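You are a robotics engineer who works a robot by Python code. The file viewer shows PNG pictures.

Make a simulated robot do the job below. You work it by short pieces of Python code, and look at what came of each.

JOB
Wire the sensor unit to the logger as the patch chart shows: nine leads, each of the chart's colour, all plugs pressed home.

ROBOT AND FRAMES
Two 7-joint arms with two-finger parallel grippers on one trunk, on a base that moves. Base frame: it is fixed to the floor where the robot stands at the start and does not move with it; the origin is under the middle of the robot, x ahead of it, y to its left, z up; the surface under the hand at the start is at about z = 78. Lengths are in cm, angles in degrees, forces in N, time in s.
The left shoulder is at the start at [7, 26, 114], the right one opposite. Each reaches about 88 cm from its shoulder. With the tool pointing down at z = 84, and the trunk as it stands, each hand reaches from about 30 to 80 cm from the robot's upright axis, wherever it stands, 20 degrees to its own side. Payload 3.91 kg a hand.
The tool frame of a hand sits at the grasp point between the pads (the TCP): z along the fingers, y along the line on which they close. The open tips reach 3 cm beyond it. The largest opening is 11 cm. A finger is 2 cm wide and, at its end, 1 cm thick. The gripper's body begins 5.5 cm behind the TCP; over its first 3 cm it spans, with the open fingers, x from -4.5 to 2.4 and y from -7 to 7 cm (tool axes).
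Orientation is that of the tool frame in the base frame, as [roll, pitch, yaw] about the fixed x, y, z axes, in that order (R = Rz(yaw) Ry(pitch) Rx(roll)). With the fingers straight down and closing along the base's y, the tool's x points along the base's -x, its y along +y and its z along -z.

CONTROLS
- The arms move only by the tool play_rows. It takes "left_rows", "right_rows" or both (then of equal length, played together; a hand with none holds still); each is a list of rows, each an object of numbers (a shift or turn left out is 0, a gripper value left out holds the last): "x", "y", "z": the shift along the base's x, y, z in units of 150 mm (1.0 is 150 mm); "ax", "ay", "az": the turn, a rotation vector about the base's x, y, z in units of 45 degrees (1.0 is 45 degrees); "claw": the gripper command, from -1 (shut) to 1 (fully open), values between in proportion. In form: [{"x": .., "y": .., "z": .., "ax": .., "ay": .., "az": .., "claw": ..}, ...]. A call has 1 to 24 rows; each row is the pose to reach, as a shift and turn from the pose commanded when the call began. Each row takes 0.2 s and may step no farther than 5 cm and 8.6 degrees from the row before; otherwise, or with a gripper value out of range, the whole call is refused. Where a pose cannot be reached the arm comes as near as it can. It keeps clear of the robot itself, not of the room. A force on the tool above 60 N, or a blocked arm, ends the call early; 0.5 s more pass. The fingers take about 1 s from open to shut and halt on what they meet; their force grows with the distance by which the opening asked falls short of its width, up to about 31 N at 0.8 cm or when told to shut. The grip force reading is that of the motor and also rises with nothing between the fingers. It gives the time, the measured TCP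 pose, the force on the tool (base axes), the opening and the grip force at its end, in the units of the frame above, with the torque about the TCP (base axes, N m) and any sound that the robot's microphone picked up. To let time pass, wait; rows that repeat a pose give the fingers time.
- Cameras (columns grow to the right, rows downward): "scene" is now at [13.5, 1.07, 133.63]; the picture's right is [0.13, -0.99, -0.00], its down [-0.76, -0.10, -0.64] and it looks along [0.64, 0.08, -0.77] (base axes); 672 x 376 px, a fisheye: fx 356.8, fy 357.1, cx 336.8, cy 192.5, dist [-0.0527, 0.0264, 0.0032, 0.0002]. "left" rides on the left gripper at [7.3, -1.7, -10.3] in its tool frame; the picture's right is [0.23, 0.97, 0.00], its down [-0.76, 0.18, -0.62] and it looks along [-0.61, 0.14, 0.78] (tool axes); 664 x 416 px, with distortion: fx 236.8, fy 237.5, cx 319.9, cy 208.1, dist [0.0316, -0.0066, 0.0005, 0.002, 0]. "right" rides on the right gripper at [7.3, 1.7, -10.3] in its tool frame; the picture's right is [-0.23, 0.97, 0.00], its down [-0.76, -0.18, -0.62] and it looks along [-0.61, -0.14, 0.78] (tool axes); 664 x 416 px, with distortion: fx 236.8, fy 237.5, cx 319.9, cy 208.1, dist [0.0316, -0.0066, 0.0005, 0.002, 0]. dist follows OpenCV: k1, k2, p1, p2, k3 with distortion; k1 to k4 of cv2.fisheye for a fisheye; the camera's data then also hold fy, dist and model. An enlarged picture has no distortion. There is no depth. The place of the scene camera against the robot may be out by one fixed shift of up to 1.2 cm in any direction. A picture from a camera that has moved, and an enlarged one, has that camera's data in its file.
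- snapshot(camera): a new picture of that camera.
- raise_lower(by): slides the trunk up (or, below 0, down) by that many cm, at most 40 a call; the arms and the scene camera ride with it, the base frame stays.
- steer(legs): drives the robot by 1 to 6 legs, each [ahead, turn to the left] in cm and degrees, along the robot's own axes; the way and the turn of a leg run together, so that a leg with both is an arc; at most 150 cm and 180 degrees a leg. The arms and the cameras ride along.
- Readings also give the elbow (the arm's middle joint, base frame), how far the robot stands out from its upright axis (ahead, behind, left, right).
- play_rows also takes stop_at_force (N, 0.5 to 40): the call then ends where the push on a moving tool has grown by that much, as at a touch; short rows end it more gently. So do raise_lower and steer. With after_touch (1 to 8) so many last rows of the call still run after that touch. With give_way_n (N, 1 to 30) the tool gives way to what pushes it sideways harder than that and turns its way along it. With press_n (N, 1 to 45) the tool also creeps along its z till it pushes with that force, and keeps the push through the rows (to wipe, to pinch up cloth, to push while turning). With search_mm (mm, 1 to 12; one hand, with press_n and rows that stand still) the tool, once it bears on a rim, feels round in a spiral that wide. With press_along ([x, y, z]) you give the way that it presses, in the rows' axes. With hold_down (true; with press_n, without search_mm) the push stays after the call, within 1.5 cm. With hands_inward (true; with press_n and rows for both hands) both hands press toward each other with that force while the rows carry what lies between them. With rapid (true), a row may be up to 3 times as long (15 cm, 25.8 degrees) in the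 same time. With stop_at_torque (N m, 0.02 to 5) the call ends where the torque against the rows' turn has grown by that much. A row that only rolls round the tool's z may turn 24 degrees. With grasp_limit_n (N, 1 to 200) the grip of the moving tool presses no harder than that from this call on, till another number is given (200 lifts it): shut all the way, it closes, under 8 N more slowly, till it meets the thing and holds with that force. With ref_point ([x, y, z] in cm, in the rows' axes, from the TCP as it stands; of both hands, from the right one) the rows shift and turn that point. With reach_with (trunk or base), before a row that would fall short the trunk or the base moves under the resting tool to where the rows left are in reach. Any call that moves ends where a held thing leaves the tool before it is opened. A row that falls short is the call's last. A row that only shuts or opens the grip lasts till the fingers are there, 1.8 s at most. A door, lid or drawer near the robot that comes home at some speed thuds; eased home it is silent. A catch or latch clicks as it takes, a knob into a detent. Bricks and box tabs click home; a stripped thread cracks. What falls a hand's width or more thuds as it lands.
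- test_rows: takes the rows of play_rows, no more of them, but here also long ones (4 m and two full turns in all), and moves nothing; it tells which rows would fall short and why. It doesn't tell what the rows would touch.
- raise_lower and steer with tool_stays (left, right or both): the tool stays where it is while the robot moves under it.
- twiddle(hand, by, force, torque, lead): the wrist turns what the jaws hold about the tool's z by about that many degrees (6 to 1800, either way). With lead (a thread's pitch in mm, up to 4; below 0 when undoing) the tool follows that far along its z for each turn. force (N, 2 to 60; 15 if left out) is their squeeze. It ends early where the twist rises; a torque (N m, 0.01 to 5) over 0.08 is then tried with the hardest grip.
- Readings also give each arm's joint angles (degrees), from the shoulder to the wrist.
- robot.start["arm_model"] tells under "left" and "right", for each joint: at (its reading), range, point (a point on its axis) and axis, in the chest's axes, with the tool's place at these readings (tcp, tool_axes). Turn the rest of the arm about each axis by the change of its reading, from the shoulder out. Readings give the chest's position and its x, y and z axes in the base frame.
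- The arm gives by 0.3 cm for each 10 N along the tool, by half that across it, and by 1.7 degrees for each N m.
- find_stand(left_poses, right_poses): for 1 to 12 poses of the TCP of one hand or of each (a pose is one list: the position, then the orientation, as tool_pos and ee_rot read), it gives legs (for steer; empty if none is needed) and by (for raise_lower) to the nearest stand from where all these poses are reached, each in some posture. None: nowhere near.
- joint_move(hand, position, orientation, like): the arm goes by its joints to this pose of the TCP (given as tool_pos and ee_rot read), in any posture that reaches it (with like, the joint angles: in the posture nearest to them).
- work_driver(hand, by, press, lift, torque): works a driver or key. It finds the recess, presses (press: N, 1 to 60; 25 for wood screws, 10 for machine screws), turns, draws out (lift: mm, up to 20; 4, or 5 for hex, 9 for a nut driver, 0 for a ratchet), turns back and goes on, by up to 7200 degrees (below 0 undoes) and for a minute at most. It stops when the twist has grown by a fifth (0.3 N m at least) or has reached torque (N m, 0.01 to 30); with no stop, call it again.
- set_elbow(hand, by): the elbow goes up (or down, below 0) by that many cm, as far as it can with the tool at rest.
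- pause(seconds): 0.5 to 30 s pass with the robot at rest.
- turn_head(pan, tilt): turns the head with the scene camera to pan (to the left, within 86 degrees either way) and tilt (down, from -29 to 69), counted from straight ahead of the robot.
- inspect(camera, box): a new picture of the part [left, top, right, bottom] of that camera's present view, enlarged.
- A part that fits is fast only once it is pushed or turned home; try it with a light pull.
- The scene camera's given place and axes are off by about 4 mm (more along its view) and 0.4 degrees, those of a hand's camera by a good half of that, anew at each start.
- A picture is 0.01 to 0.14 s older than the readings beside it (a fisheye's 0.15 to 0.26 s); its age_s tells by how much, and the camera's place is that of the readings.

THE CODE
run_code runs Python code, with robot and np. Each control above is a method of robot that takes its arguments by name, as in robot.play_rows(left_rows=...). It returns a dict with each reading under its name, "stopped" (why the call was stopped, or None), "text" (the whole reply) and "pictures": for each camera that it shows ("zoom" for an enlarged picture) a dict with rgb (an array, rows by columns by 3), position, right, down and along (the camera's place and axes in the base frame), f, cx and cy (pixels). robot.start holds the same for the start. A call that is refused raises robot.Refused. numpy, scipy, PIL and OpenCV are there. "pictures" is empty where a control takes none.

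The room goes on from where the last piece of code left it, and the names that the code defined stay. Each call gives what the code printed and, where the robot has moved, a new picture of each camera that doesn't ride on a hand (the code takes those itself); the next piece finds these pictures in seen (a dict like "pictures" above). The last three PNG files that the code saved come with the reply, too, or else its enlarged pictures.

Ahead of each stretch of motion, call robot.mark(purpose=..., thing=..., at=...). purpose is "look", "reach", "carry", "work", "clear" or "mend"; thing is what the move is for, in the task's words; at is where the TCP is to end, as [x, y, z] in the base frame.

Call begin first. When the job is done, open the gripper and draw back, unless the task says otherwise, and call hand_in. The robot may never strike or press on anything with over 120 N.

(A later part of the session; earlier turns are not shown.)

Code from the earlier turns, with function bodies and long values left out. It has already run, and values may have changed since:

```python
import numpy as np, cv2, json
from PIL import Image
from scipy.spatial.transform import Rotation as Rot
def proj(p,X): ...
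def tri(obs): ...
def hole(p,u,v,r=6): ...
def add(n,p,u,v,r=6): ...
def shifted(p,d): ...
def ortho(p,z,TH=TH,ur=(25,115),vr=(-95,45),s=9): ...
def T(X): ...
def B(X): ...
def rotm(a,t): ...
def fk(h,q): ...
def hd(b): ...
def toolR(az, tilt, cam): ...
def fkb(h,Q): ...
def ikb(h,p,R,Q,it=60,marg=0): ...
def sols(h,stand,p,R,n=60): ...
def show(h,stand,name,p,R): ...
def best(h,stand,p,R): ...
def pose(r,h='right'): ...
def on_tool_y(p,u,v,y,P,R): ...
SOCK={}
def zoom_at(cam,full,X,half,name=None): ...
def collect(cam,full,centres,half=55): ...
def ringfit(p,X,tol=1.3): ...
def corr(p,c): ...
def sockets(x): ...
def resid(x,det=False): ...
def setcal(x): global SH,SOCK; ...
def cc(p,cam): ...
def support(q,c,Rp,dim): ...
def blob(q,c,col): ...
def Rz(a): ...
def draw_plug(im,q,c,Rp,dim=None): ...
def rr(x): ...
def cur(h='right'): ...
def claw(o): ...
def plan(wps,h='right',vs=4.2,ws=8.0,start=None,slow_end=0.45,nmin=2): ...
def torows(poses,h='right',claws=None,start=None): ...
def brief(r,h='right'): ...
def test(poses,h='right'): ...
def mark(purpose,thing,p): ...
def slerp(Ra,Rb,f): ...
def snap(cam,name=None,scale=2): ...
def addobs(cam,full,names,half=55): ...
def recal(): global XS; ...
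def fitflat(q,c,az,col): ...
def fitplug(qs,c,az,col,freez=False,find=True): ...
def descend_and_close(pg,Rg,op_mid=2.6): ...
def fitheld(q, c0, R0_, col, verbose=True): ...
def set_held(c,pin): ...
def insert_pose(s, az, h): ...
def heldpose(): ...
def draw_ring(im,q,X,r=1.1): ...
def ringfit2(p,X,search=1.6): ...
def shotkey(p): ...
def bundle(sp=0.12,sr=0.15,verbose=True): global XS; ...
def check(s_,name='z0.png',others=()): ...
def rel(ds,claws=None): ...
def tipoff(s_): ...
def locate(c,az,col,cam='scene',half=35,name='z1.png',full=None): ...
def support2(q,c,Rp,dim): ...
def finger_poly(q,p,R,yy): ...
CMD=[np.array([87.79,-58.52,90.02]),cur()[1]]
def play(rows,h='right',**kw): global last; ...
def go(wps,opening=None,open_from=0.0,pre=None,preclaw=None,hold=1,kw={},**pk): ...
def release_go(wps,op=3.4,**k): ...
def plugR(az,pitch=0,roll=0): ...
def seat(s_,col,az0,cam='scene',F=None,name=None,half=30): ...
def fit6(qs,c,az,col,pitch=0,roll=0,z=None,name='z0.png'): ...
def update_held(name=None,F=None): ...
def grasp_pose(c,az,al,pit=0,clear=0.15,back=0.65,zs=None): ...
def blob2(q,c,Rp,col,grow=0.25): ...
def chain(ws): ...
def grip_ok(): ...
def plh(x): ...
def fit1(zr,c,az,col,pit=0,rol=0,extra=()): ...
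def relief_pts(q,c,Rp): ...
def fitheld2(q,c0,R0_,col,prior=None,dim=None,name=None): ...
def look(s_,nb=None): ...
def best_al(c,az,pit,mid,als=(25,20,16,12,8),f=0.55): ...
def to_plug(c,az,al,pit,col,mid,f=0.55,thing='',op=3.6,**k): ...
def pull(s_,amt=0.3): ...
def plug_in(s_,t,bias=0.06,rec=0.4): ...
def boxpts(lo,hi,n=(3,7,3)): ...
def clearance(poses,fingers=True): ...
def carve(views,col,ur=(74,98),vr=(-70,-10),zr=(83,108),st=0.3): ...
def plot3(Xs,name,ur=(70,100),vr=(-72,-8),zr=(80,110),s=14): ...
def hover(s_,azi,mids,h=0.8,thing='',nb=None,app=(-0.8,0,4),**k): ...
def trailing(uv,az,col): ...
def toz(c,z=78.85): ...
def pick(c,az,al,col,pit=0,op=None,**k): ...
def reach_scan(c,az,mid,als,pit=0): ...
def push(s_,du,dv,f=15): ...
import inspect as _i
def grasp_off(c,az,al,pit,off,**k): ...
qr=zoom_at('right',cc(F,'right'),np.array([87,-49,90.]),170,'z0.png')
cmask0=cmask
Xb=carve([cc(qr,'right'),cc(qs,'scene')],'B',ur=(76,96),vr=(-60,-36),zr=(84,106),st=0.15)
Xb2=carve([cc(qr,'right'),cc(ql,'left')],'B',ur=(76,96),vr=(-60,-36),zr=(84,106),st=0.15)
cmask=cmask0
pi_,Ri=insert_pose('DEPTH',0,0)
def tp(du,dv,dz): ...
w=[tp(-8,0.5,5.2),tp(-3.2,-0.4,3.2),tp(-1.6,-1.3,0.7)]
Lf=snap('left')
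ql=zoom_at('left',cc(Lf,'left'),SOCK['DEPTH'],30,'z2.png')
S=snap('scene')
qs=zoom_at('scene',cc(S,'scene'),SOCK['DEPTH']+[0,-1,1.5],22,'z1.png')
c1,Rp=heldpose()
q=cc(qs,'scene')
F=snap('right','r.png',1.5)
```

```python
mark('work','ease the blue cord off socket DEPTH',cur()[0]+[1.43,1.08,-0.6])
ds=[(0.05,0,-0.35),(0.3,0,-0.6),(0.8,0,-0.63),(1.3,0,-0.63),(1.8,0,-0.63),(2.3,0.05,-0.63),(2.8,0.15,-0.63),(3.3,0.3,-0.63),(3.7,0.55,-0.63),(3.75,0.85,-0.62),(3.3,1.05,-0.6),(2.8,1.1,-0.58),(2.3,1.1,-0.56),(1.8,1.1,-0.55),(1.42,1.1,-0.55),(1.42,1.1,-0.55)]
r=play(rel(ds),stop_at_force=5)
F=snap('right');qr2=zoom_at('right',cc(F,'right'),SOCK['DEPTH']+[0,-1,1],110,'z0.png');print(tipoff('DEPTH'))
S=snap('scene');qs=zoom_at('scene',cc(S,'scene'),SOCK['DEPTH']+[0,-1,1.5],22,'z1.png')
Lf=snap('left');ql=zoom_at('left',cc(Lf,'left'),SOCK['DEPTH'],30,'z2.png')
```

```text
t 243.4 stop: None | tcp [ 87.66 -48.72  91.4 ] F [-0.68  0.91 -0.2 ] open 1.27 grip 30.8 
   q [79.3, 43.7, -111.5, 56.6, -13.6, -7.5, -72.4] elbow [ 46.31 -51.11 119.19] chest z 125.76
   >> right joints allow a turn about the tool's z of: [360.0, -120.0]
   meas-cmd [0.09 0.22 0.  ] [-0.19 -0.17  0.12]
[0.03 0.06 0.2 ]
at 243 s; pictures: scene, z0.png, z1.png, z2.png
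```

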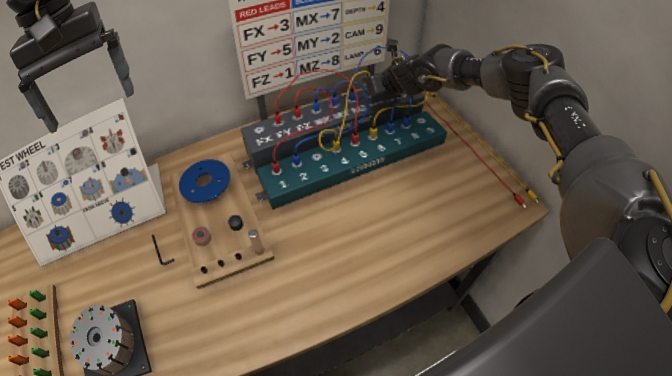

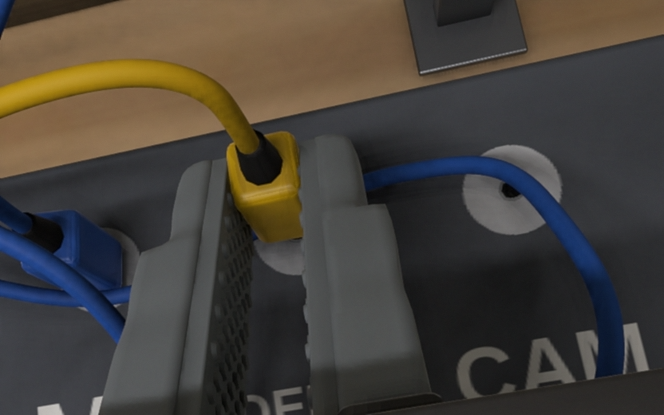

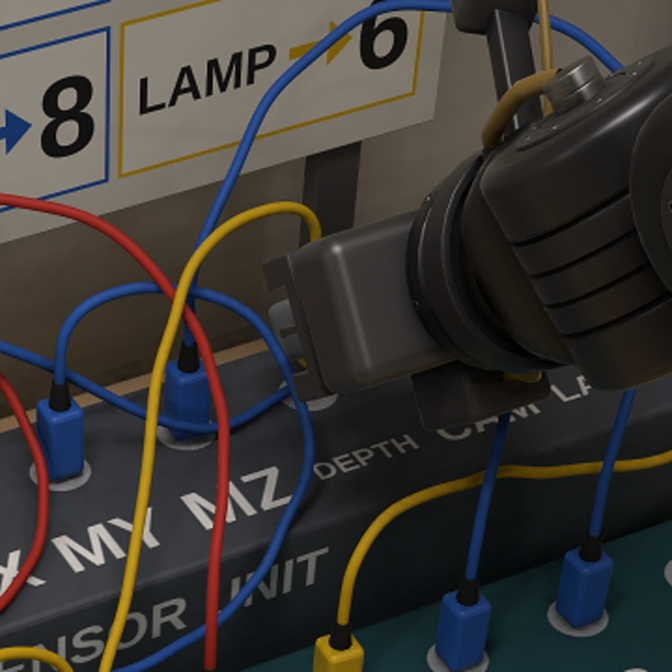

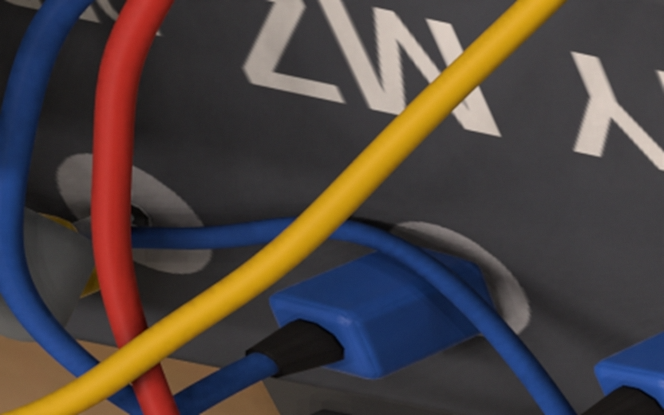

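```python
Lf=snap('left');ql=zoom_at('left',cc(Lf,'left'),SOCK['DEPTH'],14,'z2.png');q=cc(ql,'left');print(T(q['position']))
im=q['rgb'].copy()
for du,colr in ((0,(0,255,0)),(0.42,(255,0,255)),(0.92,(255,255,0))):
    uv=proj(q,B(np.array([SOCK['DEPTH']+[du,dv,0.22] for dv in np.arange(-1,3.1,0.5)])))
    for a in uv: cv2.circle(im,(int(a[0]),int(a[1])),2,colr,-1)
a=proj(q,B(SOCK['DEPTH'][None]))[0];cv2.circle(im,(int(a[0]),int(a[1])),4,(255,0,0),1)
Image.fromarray(im).resize((1328,832)).save('z1.png')
S=snap('scene');qs=zoom_at('scene',cc(S,'scene'),np.array([88,-42,90.]),32,'z0.png')
```

```text
[ 58.49   7.42 135.67]
at 243 s; pictures: z2.png, z1.png, z0.png
```

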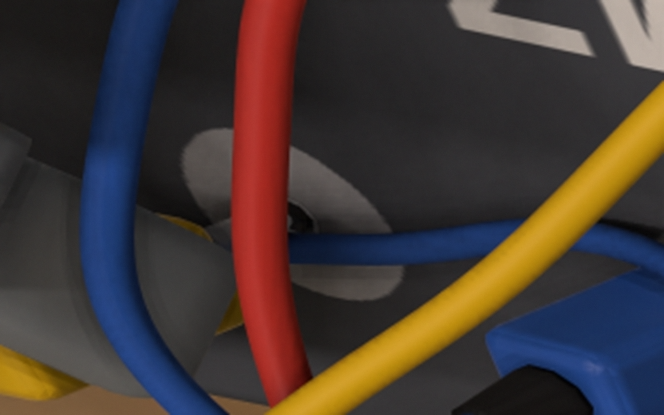

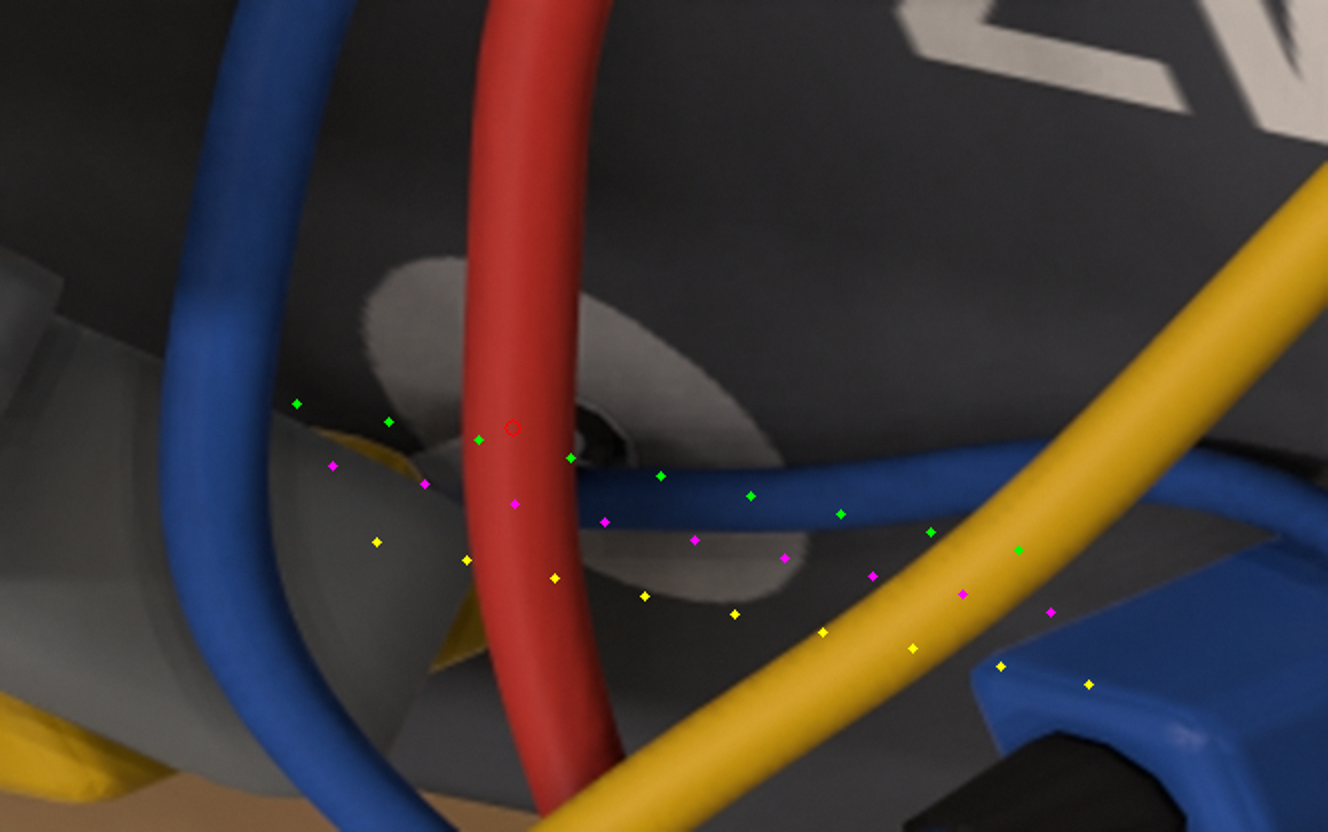

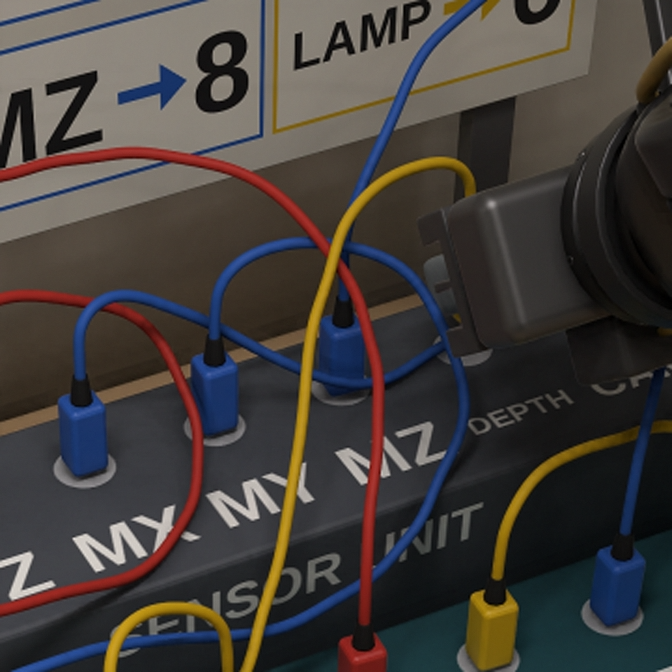

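```python
import time;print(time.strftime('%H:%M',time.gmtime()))
S=snap('scene');pl_,Rl=cur('left')
qs=zoom_at('scene',cc(S,'scene'),pl_+Rl@np.array([0,5.9,2]),24,'z0.png');qs=zoom_at('scene',cc(S,'scene'),pl_+Rl@np.array([0,-5.9,2]),24,'z1.png')
F=snap('right');q=cc(zoom_at('right',cc(F,'right'),SOCK['DEPTH']+[0,-2.3,0],75),'right')
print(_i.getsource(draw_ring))
im=q['rgb'].copy()
for s_ in ('DEPTH','CAM'): im=draw_ring(im,q,SOCK[s_])
c1,Rp=heldpose();Image.fromarray(draw_plug(im,q,c1,Rp)).resize((1328,832)).save('z2.png')
```

```text
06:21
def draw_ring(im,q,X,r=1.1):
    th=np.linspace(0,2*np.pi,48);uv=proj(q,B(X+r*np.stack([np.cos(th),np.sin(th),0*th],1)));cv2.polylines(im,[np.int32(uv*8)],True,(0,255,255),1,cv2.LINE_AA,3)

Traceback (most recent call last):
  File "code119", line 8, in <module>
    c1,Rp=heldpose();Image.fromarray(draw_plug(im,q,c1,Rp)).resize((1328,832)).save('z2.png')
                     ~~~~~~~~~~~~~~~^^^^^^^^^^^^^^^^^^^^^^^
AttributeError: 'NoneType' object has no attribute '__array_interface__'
at 243 s; pictures: z0.png, z1.png
```

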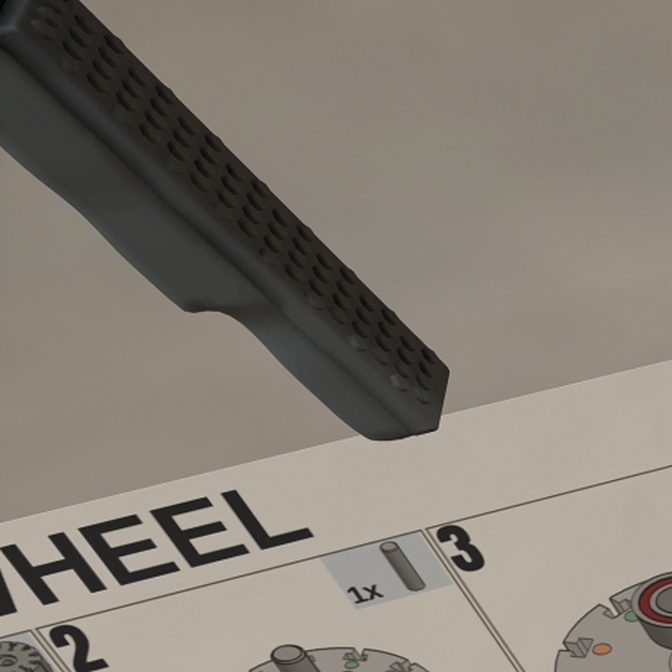

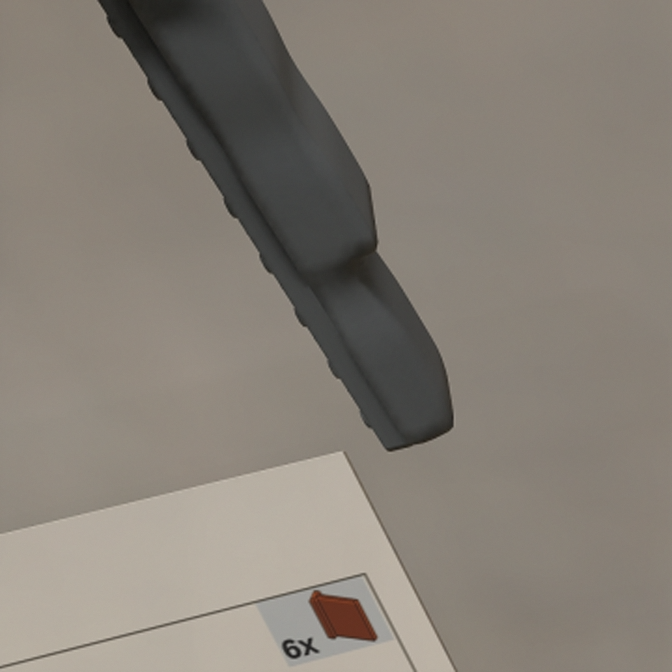

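```python
im=q['rgb'].copy()
for s_ in ('DEPTH','CAM'): draw_ring(im,q,SOCK[s_])
c1,Rp=heldpose();Image.fromarray(draw_plug(im,q,c1,Rp)).resize((1328,832)).save('z2.png');print(tipoff('DEPTH'),cur()[0]-CMD[0])
```

```text
[0.03 0.06 0.2 ] [0.09 0.22 0.  ]
at 243 s; pictures: z2.png
```

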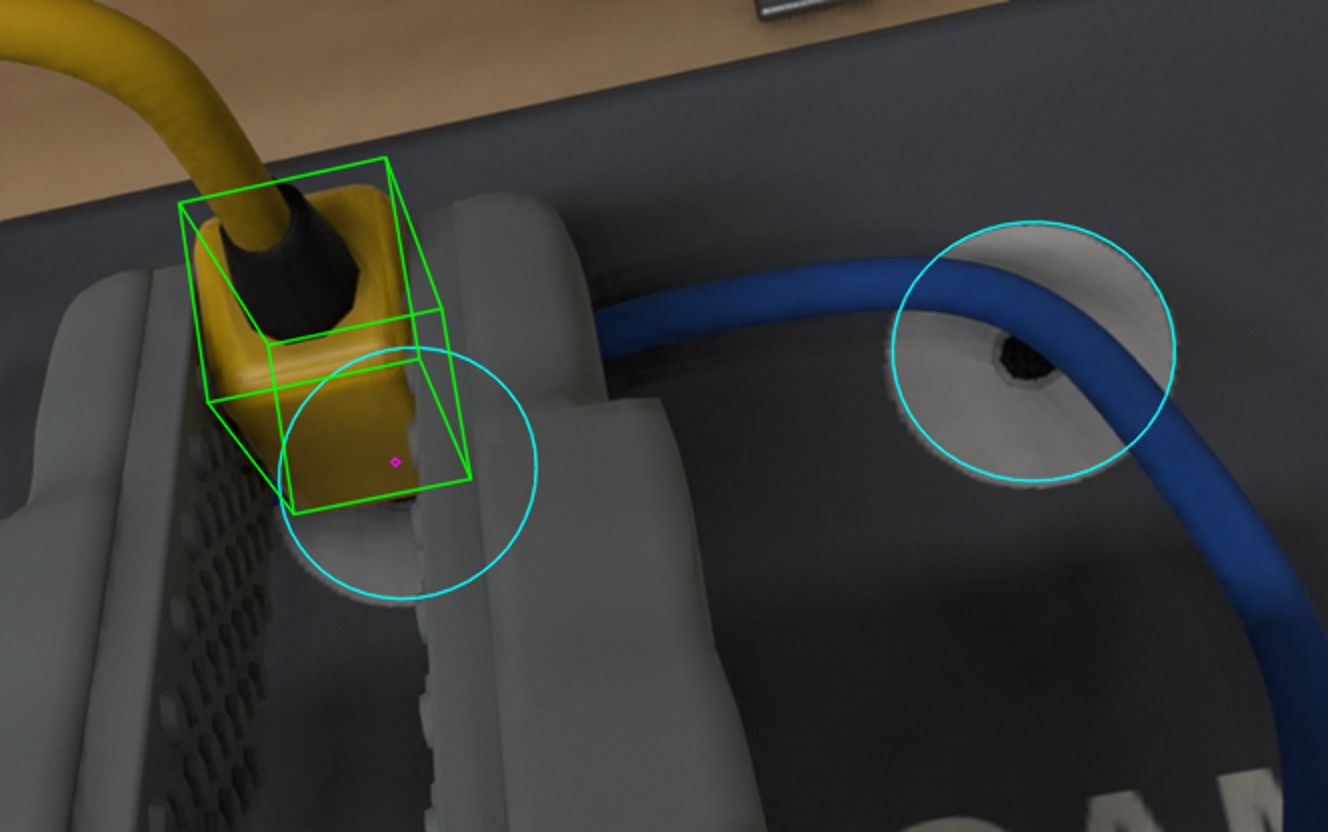

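```python
mark('work','stand the plug in socket DEPTH',cur()[0]+[0,0,-1.1])
C0=[CMD[0].copy(),CMD[1].copy()]
r=play(rel([(-0.05,0,-0.15),(-0.05,0,-0.45),(-0.05,0,-0.75),(-0.05,0,-1.0),(-0.05,0,-1.12),(-0.05,0,-1.12)]),stop_at_force=5)
print(tipoff('DEPTH'),r['right_contact_force'],r.get('right_mean force'))
F=snap('right');q=cc(zoom_at('right',cc(F,'right'),SOCK['DEPTH']+[0,-1,0],75,'z0.png'),'right')
Lf=snap('left');ql=zoom_at('left',cc(Lf,'left'),SOCK['DEPTH'],20,'z2.png')
```

```text
t 244.8 stop: None | tcp [ 87.84 -48.86  90.42] F [ 2.68 -0.42  3.9 ] open 1.27 grip 30.8 
   q [77.9, 43.1, -111.3, 55.3, -12.0, -7.2, -72.5] elbow [ 46.56 -50.93 118.43] chest z 125.75
   >> right joints allow a turn about the tool's z of: [360.0, -120.0]
   meas-cmd [0.32 0.08 0.14] [-0.13 -0.56 -0.3 ]
[ 0.25 -0.09 -0.76] [2.7, 0.3, 3.9] None
at 245 s; pictures: scene, z0.png, z2.png
```

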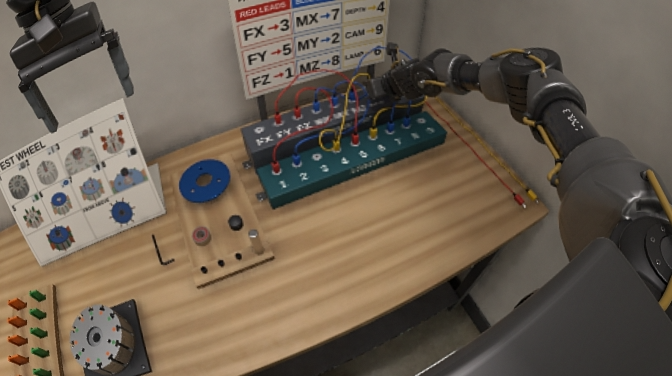

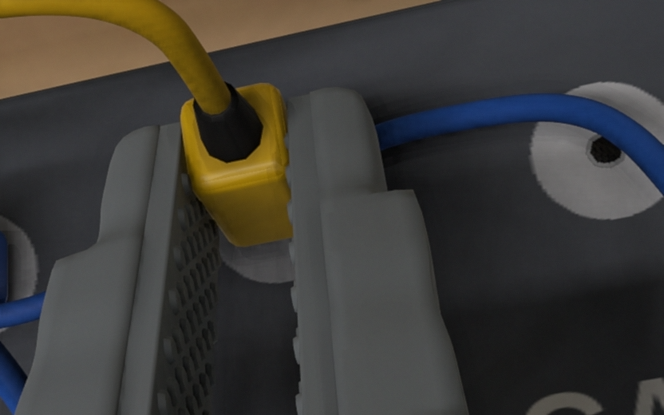

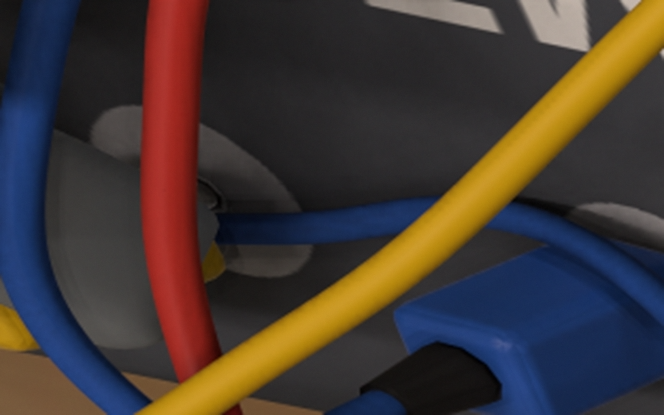

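```python
def corner(pR=None):
    p,R=cur() if pR is None else pR
    return p+R@np.array([-1,0,3.])
print('corner',corner()-SOCK['DEPTH'])
r=play(rel([(0.15,0,-0.12),(0.15,0,-0.12),(0.15,0,-0.12),(0.15,0,-0.12)],[None,None,claw(2.2),None]))
print('corner',corner()-SOCK['DEPTH'],corner(CMD)-SOCK['DEPTH'])
F=snap('right');q=cc(zoom_at('right',cc(F,'right'),SOCK['DEPTH']+[0,0,1],75,'z0.png'),'right')
```

```text
corner [-0.46 -0.05  1.09]
t 246.2 stop: None | tcp [ 87.86 -48.87  90.24] F [-0.57 -0.57  0.3 ] open 2.17 grip 0.1 
   q [77.7, 42.7, -111.2, 54.3, -12.4, -6.3, -72.4] elbow [ 46.66 -50.5  118.3 ] chest z 125.84
   >> right joints allow a turn about the tool's z of: [360.0, -120.0]
   meas-cmd [0.19 0.07 0.08] [ 0.19  0.03 -0.02]
corner [-0.47 -0.05  0.89] [-0.66 -0.12  0.81]
at 246 s; pictures: scene, z0.png
```

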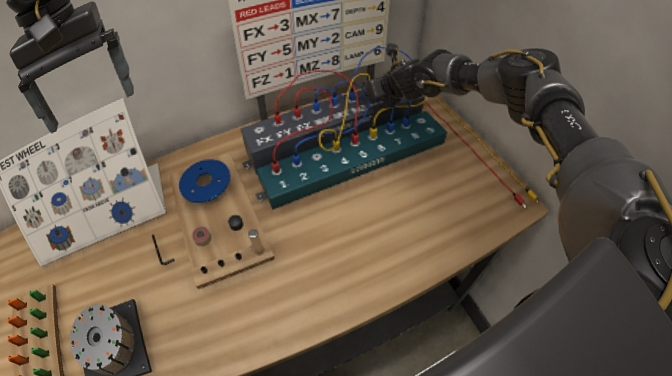

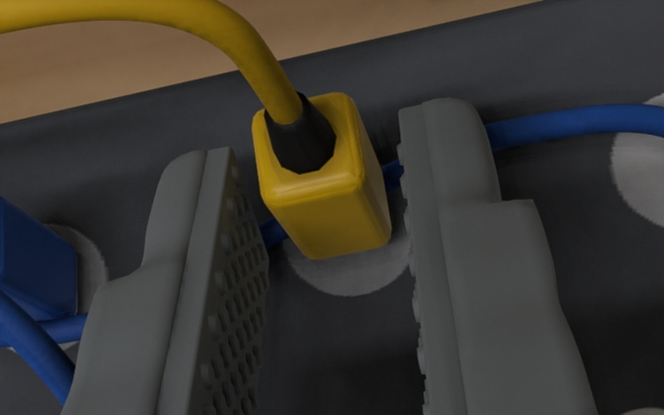

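```python
seat('DEPTH','Y',0,'right',F,'z0.png',50)
def cpose(du,dv,h,tilt,az=0,s_='DEPTH'):
    R=toolR(az,tilt,1);return (SOCK[s_]+[du,dv,h]-R@np.array([-1,0,3.]),R)
lag=corner()-corner(CMD);print(lag)
w=[cpose(-1.0,-0.12,0.6,55),cpose(-1.0,-0.12,0.2,59),cpose(-0.4,-0.12,0.1,59),cpose(0.5,-0.12,0.1,59)]
print(chain(w),clearance(w))
```

```text
seat DEPTH right gap 0.33 [0.15 0.01] az -0 resid 0.019
[0.19 0.08 0.08]
every row is in reach {'logger': (5.6, 2), 'sensor': (2.1, 3)}
at 246 s; pictures: scene, z0.png
```

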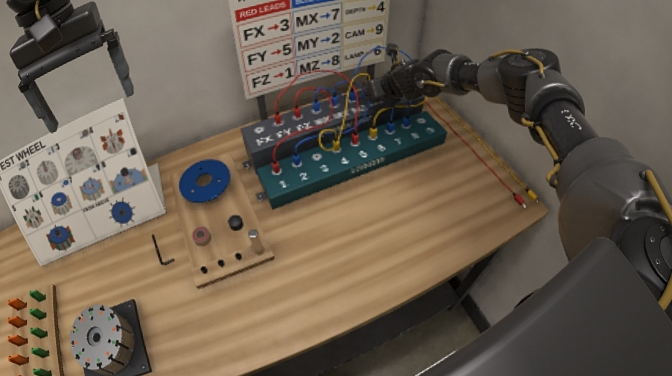

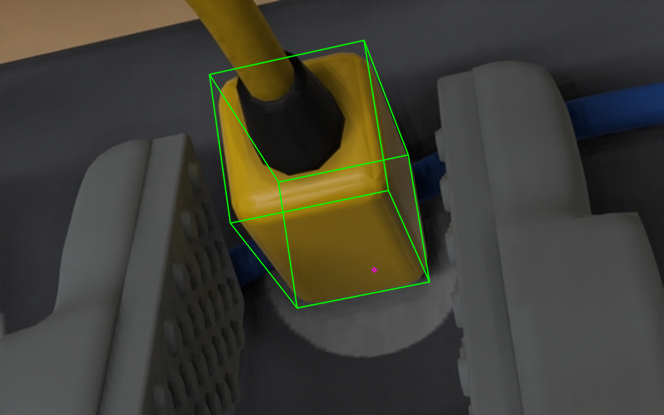

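```python
mark('work','push the blue cord out from under the DEPTH plug',cpose(0.6,0,0.2,59)[0])
ps=[cpose(-0.85,-0.12,0.72,52.5),cpose(-1.05,-0.12,0.5,56),cpose(-1.1,-0.12,0.25,58.5),cpose(-0.9,-0.12,0.12,59),cpose(-0.55,-0.12,0.1,59),cpose(-0.2,-0.12,0.1,59),cpose(0.15,-0.12,0.1,59),cpose(0.45,-0.12,0.1,59),cpose(0.45,-0.12,0.1,59)]
r=play(torows(ps,start=CMD),stop_at_force=4)
print('corner',corner()-SOCK['DEPTH'])
F=snap('right','r.png',1.5);q=cc(zoom_at('right',cc(F,'right'),SOCK['DEPTH']+[0,0,1],90,'z0.png'),'right')
Lf=snap('left');ql=zoom_at('left',cc(Lf,'left'),SOCK['DEPTH'],20,'z2.png')
```

```text
t 248.2 stop: None | tcp [ 88.3  -48.74  89.04] F [-0.79 -0.61  0.6 ] open 2.17 grip 0.0 
   q [72.1, 42.8, -110.2, 53.6, 1.0, -9.7, -75.1] elbow [ 45.93 -50.83 115.58] chest z 125.84
   >> right joints allow a turn about the tool's z of: [360.0, -120.0]
   meas-cmd [-0.09  0.2  -0.12] [ 0.1  -0.3  -0.08]
corner [ 0.38  0.08 -0.01]
at 248 s; pictures: scene, r.png, z0.png, z2.png
```

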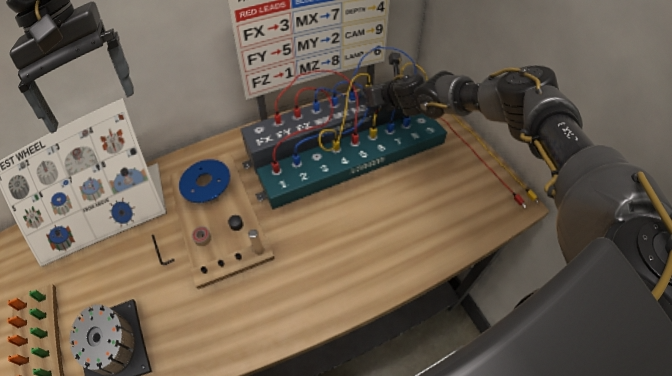

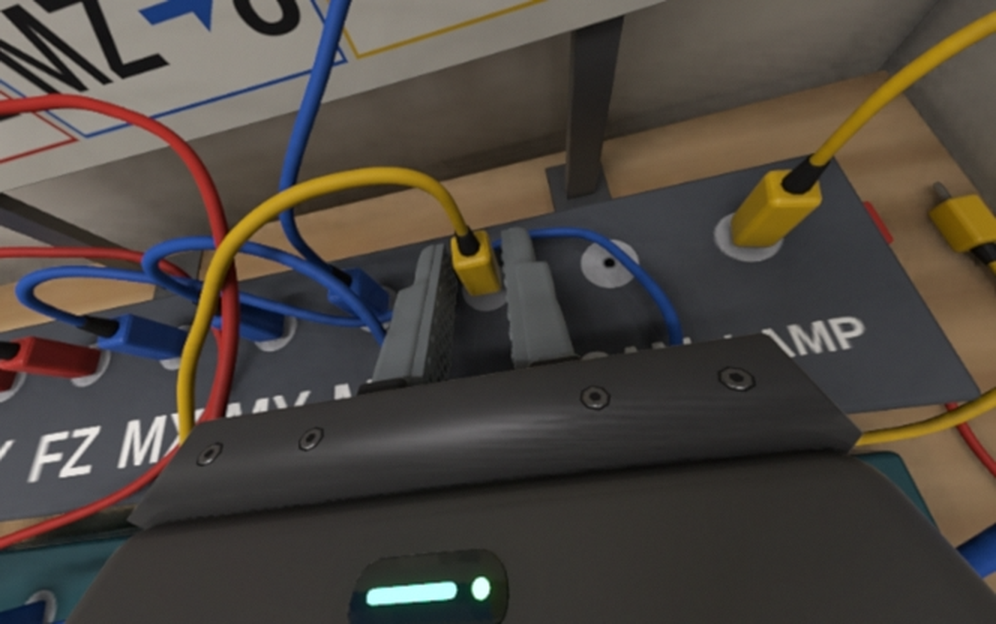

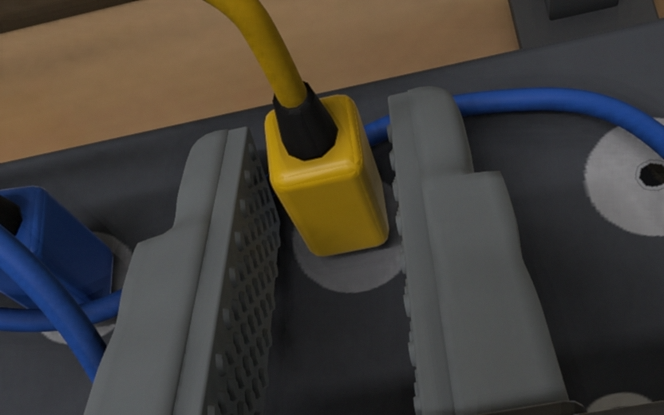

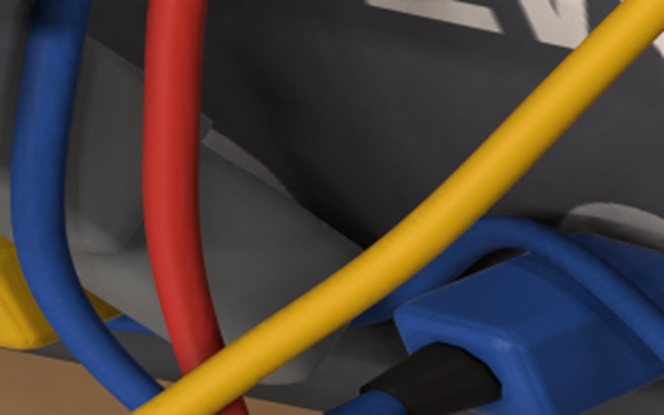

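```python
mark('work','press plug into socket DEPTH',cur()[0])
r=play(rel([(0.05,-0.05,0.24),(0.05,-0.05,0.24),(0.05,-0.05,0.24)],[None,None,-1]))
print('corner',corner()-SOCK['DEPTH'])
F=snap('right');q=cc(zoom_at('right',cc(F,'right'),SOCK['DEPTH']+[0,0,1],90,'z0.png'),'right')
```

```text
t 249.3 stop: None | tcp [ 88.53 -48.73  89.31] F [-0.75  0.31  0.7 ] open 1.29 grip 31.1 
   q [72.3, 42.8, -110.2, 53.4, 0.8, -9.4, -75.1] elbow [ 45.93 -50.94 115.75] chest z 125.85
   >> right joints allow a turn about the tool's z of: [360.0, -120.0]
   meas-cmd [ 0.09  0.25 -0.09] [ 0.1  -0.3   0.02]
corner [0.61 0.09 0.26]
at 249 s; pictures: scene, z0.png
```

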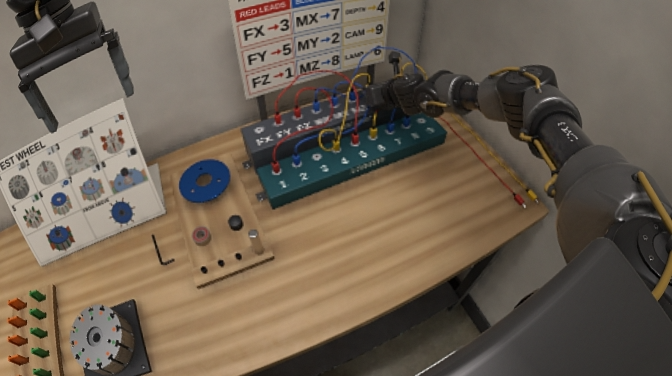

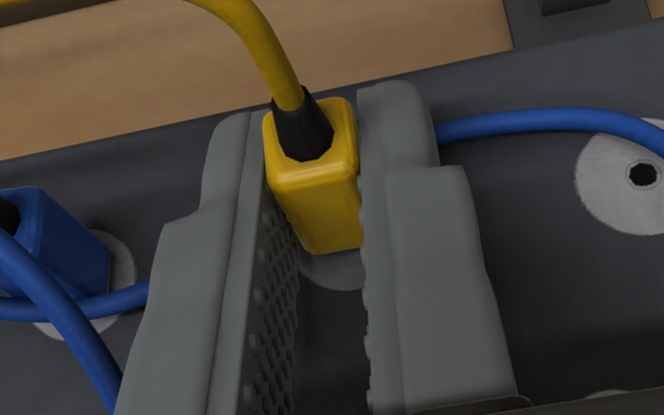

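```python
C0=[CMD[0].copy(),CMD[1].copy()]
r=play(rel([(0,0,-z) for z in np.arange(0.15,1.3,0.15)]),stop_at_force=15)
if r['stopped']:
    CMD[0]=np.array([C0[0][0],C0[0][1],cur()[0][2]-0.055*T(r['right_contact_force'])[2]-0.0]);CMD[1]=C0[1]
print('corner',corner()-SOCK['DEPTH'])
F=snap('right');q=cc(zoom_at('right',cc(F,'right'),SOCK['DEPTH']+[0,0,1],90,'z0.png'),'right')
```

```text
t 251.7 stop: stopped in row 8 (right hand): the force on the tool changed by as much as was asked; the commanded pose now lies on the row's line, as far along as the tool got | tcp [ 88.35 -48.84  89.14] F [-0.05  0.95  2.9 ] open 1.29 grip 31.1 
   q [71.6, 42.5, -109.9, 52.7, 1.7, -9.4, -75.3] elbow [ 46.24 -50.63 115.46] chest z 125.75
   >> right joints allow a turn about the tool's z of: [360.0, -120.0]
   >> stopped in row 8 (right hand): the force on the tool changed by as much as was asked; the commanded pose now lies on the row's line, as far along as the tool got
corner [ 0.45 -0.03  0.11]
at 252 s; pictures: scene, z0.png
```

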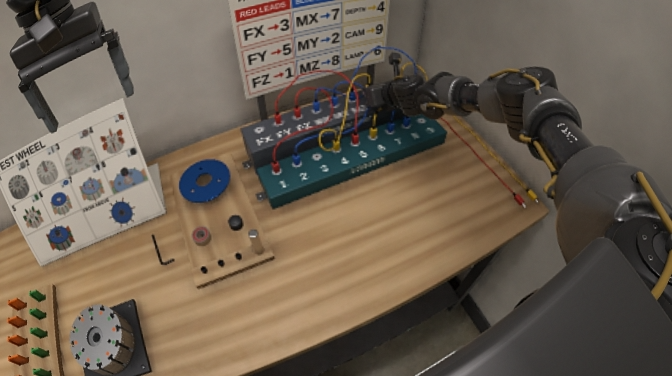

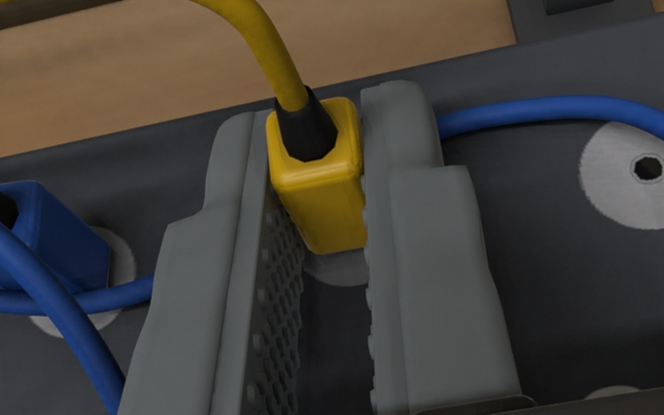

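```python
mark('reach','higher grip on the DEPTH plug',cur()[0]+[-1,0,0.7])
r=play(rel([(0,0,0),(0,0,0),(-0.5,0,0.1),(-1.0,0,0.4),(-1.0,0,0.7),(-1.0,0,0.7)],[claw(2.2),None,None,None,None,None]))
print('corner',corner()-SOCK['DEPTH'])
F=snap('right');q=cc(zoom_at('right',cc(F,'right'),SOCK['DEPTH']+[0,0,1],75,'z0.png'),'right')
seat('DEPTH','Y',0,'right',F,'z1.png',50)
Lf=snap('left');ql=zoom_at('left',cc(Lf,'left'),SOCK['DEPTH'],20,'z2.png')
```

```text
t 253.4 stop: None | tcp [ 87.41 -48.87  89.7 ] F [-0.53 -0.06  0.6 ] open 2.22 grip 0.0 
   q [72.8, 45.0, -110.0, 57.8, 0.4, -11.9, -75.8] elbow [ 45.   -51.92 116.14] chest z 125.83
   >> right joints allow a turn about the tool's z of: [360.0, -120.0]
   meas-cmd [-0.02  0.11  0.02] [-0.21 -0.   -0.29]
corner [-0.52 -0.08  0.64]
  seat DEPTH right gap 0.30 [0.14 0.03] az -1 resid 0.016
at 253 s; pictures: scene, z0.png, z1.png, z2.png
```

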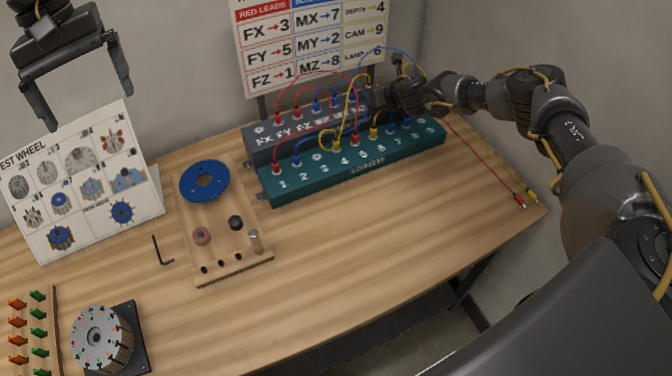

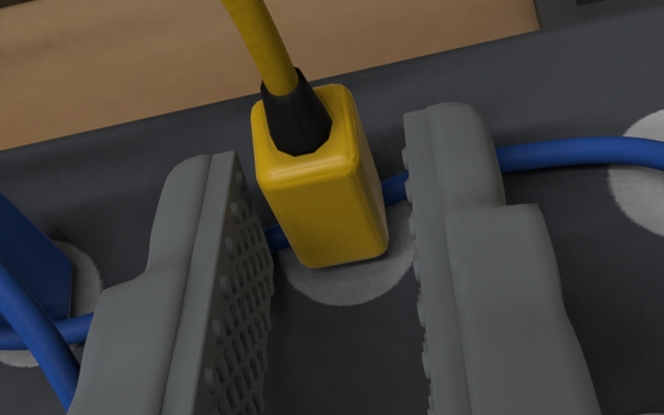

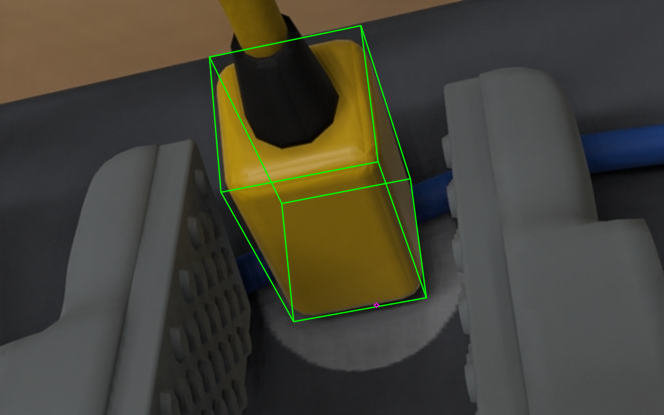

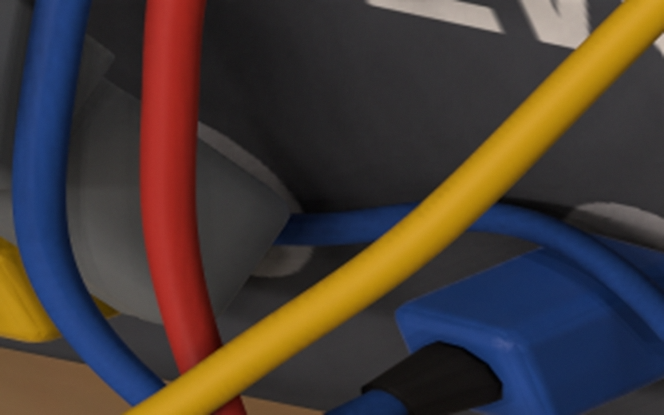

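```python
mark('work','hold the blue cord back from the DEPTH plug',cpose(2.0,0,0.5,59)[0])
print(corner(CMD)-SOCK['DEPTH'])
ps=[cpose(-0.5,-0.17,0.52,59)]+[cpose(u_,-0.17,0.48,59) for u_ in (-0.2,0.3,0.8,1.3,1.7,1.95,1.95)]
r=play(torows(ps,claws=[claw(2.9)]+[None]*7,start=CMD),stop_at_force=4)
print('corner',corner()-SOCK['DEPTH'])
F=snap('right','r.png',1.5);q=cc(zoom_at('right',cc(F,'right'),SOCK['DEPTH']+[0.5,0,1],100,'z0.png'),'right')
Lf=snap('left');ql=zoom_at('left',cc(Lf,'left'),SOCK['DEPTH']+[1,0,0],20,'z2.png')
```

```text
[-0.5  -0.17  0.62]
t 255.2 stop: None | tcp [ 89.97 -49.06  89.55] F [-0.04  0.22  0.1 ] open 2.9 grip 0.2 
   q [72.0, 40.2, -109.3, 47.5, -0.3, -5.9, -75.3] elbow [ 46.62 -49.16 115.39] chest z 125.83
   >> right joints allow a turn about the tool's z of: [360.0, -120.0]
   meas-cmd [ 0.09 -0.08  0.01] [-0.1  -0.    0.28]
corner [ 2.04 -0.24  0.49]
at 255 s; pictures: scene, r.png, z0.png, z2.png
```

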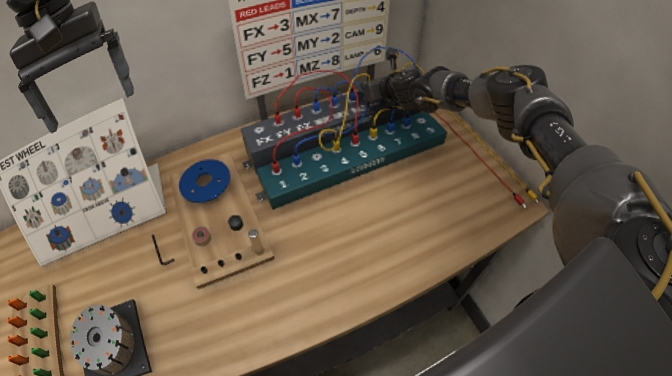

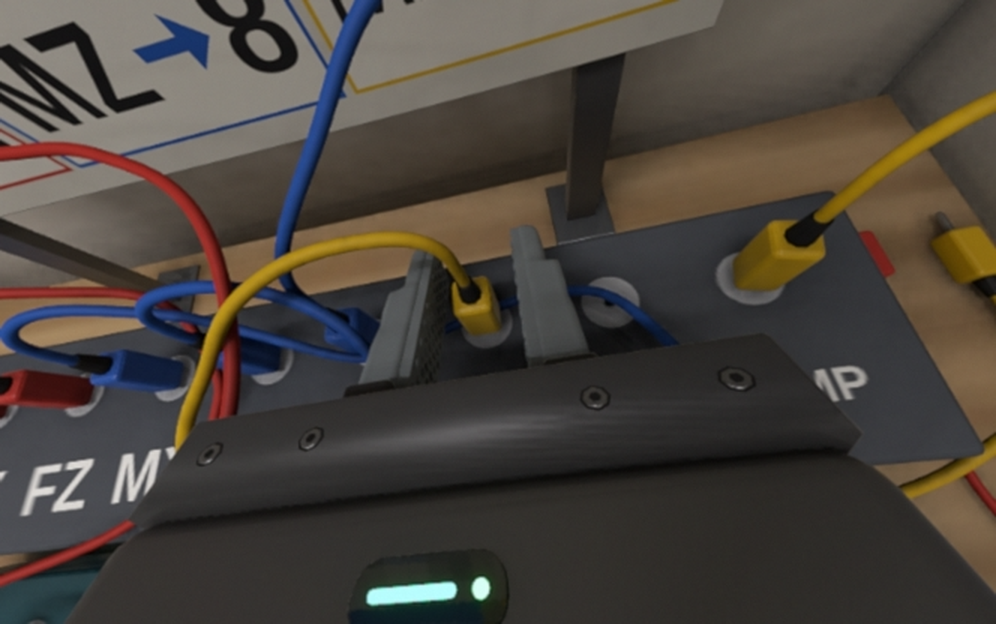

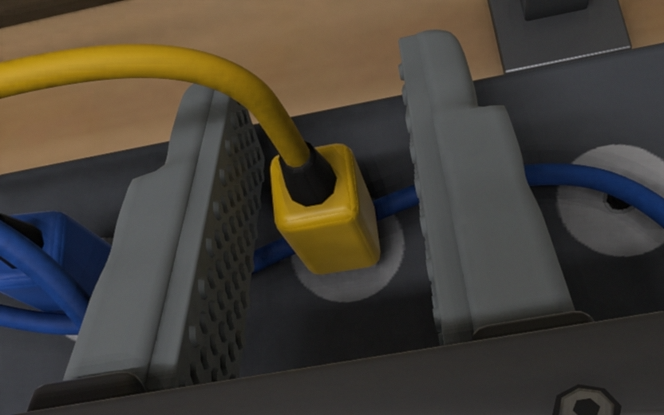

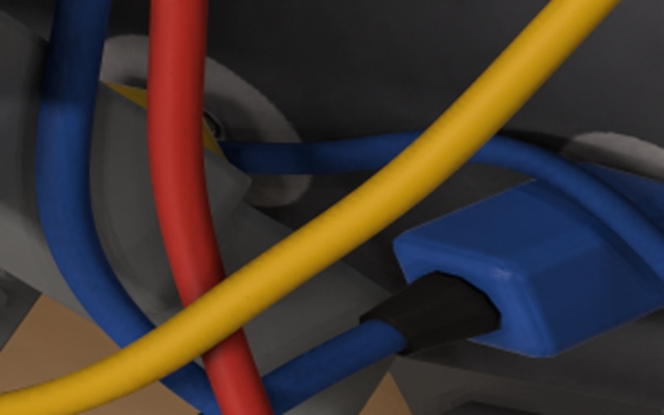

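```python
mark('mend','hold the blue cord back from the DEPTH plug',cpose(1.5,0,0.3,55)[0])
ps=[cpose(1.5,-0.14,0.7,58),cpose(0.6,-0.14,0.8,57),cpose(-0.4,-0.14,0.75,56),cpose(-1.0,-0.14,0.45,56),cpose(-1.0,-0.14,0.15,56)]+[cpose(u_,-0.14,0.1,56) for u_ in (-0.6,-0.15,0.3,0.75,1.15,1.45)]+[cpose(1.5,-0.14,0.27,55)]*2
r=play(torows(ps,claws=[claw(2.2)]+[None]*12,start=CMD),stop_at_force=5)
print('corner',corner()-SOCK['DEPTH'])
F=snap('right','r.png',1.5);q=cc(zoom_at('right',cc(F,'right'),SOCK['DEPTH']+[0.5,0,1],100,'z0.png'),'right')
Lf=snap('left');ql=zoom_at('left',cc(Lf,'left'),SOCK['DEPTH']+[1,0,0],20,'z2.png')
```

```text
t 258.4 stop: None | tcp [ 89.84 -48.97  89.45] F [1.89 0.83 0.4 ] open 2.19 grip 0.1 
   q [73.5, 39.7, -108.9, 46.9, -5.8, -4.5, -74.7] elbow [ 47.44 -48.62 116.02] chest z 125.83
   >> right joints allow a turn about the tool's z of: [360.0, -120.0]
   meas-cmd [ 0.24 -0.01 -0.02] [ 0.06 -0.2  -0.07]
corner [ 1.74 -0.15  0.26]
at 258 s; pictures: scene, r.png, z0.png, z2.png
```

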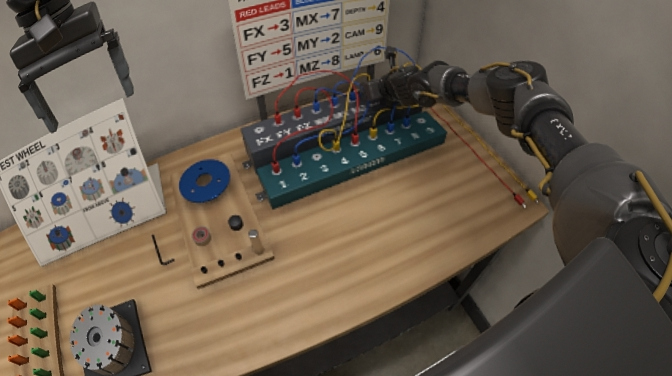

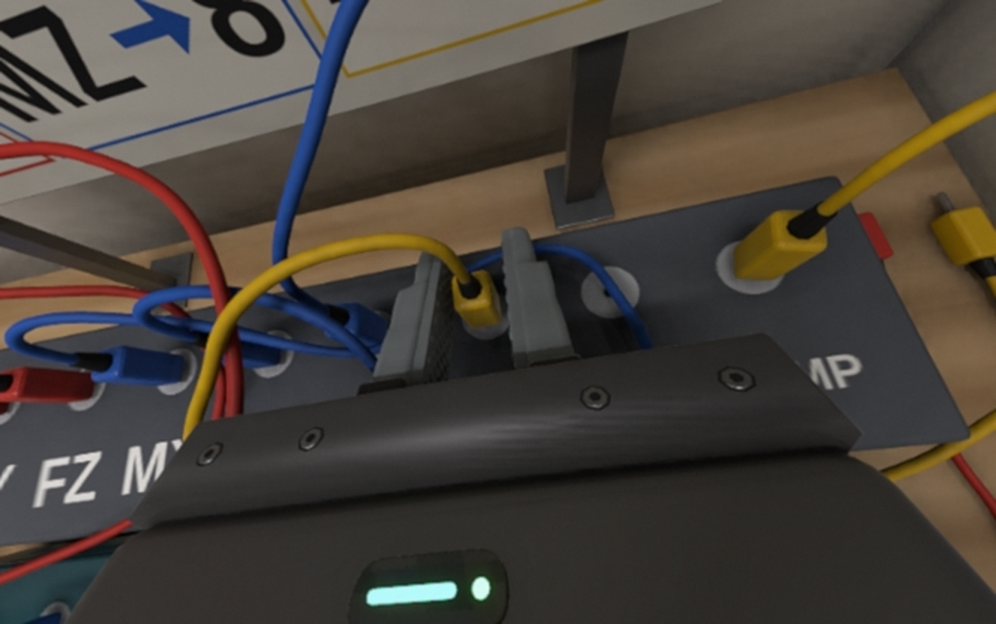

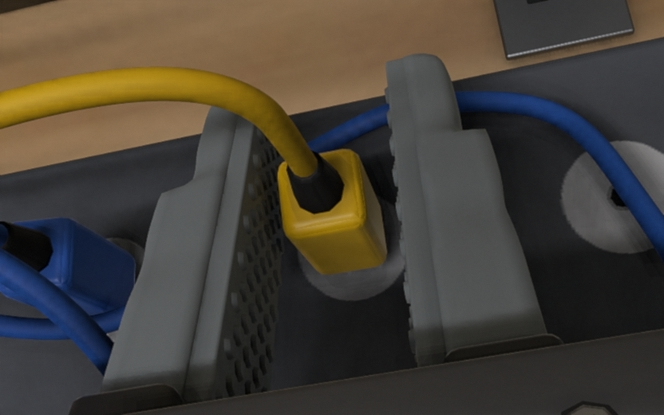

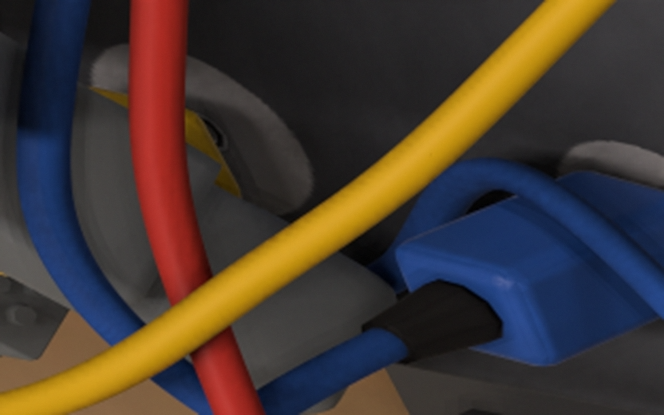

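```python
mark('work','press plug into socket DEPTH',cur()[0]+[0,0,-0.5])
r=play(rel([(0,0,0.04),(0,0,0.04)],[None,-1]))
p0,R0=CMD[0].copy(),CMD[1].copy();G=SOCK['DEPTH']+[0,0,2.3]-(cur()[0]-CMD[0])*[1,0,0]*0.5
def tip_about(th,dz):
    Q=Rot.from_rotvec([0,-np.radians(th),0]).as_matrix()
    return (G+Q@(p0-G)+[0,0,-dz],Q@R0)
ps=[tip_about(0,0.15),tip_about(0,0.3),tip_about(0.5,0.45),tip_about(1.8,0.6),tip_about(3.4,0.72),tip_about(5,0.84),tip_about(6.3,0.96),tip_about(7,1.08)]+[tip_about(7,z) for z in (1.2,1.35,1.5,1.65)]
print([np.round(corner(x)-SOCK['DEPTH'],2) for x in ps[::3]], np.degrees(np.arccos(-ps[-1][1][2,2])))
F=snap('right');q=cc(zoom_at('right',cc(F,'right'),SOCK['DEPTH']+[0.5,0,1],100,'z0.png'),'right')
```

```text
t 259.3 stop: None | tcp [ 89.82 -48.87  89.54] F [1.68 1.61 0.4 ] open 1.32 grip 30.6 
   q [73.6, 39.9, -108.9, 47.5, -5.8, -4.8, -74.7] elbow [ 47.23 -49.15 116.28] chest z 125.84
   >> right joints allow a turn about the tool's z of: [360.0, -120.0]
   meas-cmd [0.21 0.09 0.03] [ 0.11 -0.3  -0.09]
[array([ 1.5 , -0.14,  0.16]), array([ 1.56, -0.14, -0.24]), array([ 1.71, -0.14, -0.46]), array([ 1.73, -0.14, -0.83])] 61.999999999999986
at 259 s; pictures: scene, z0.png
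```

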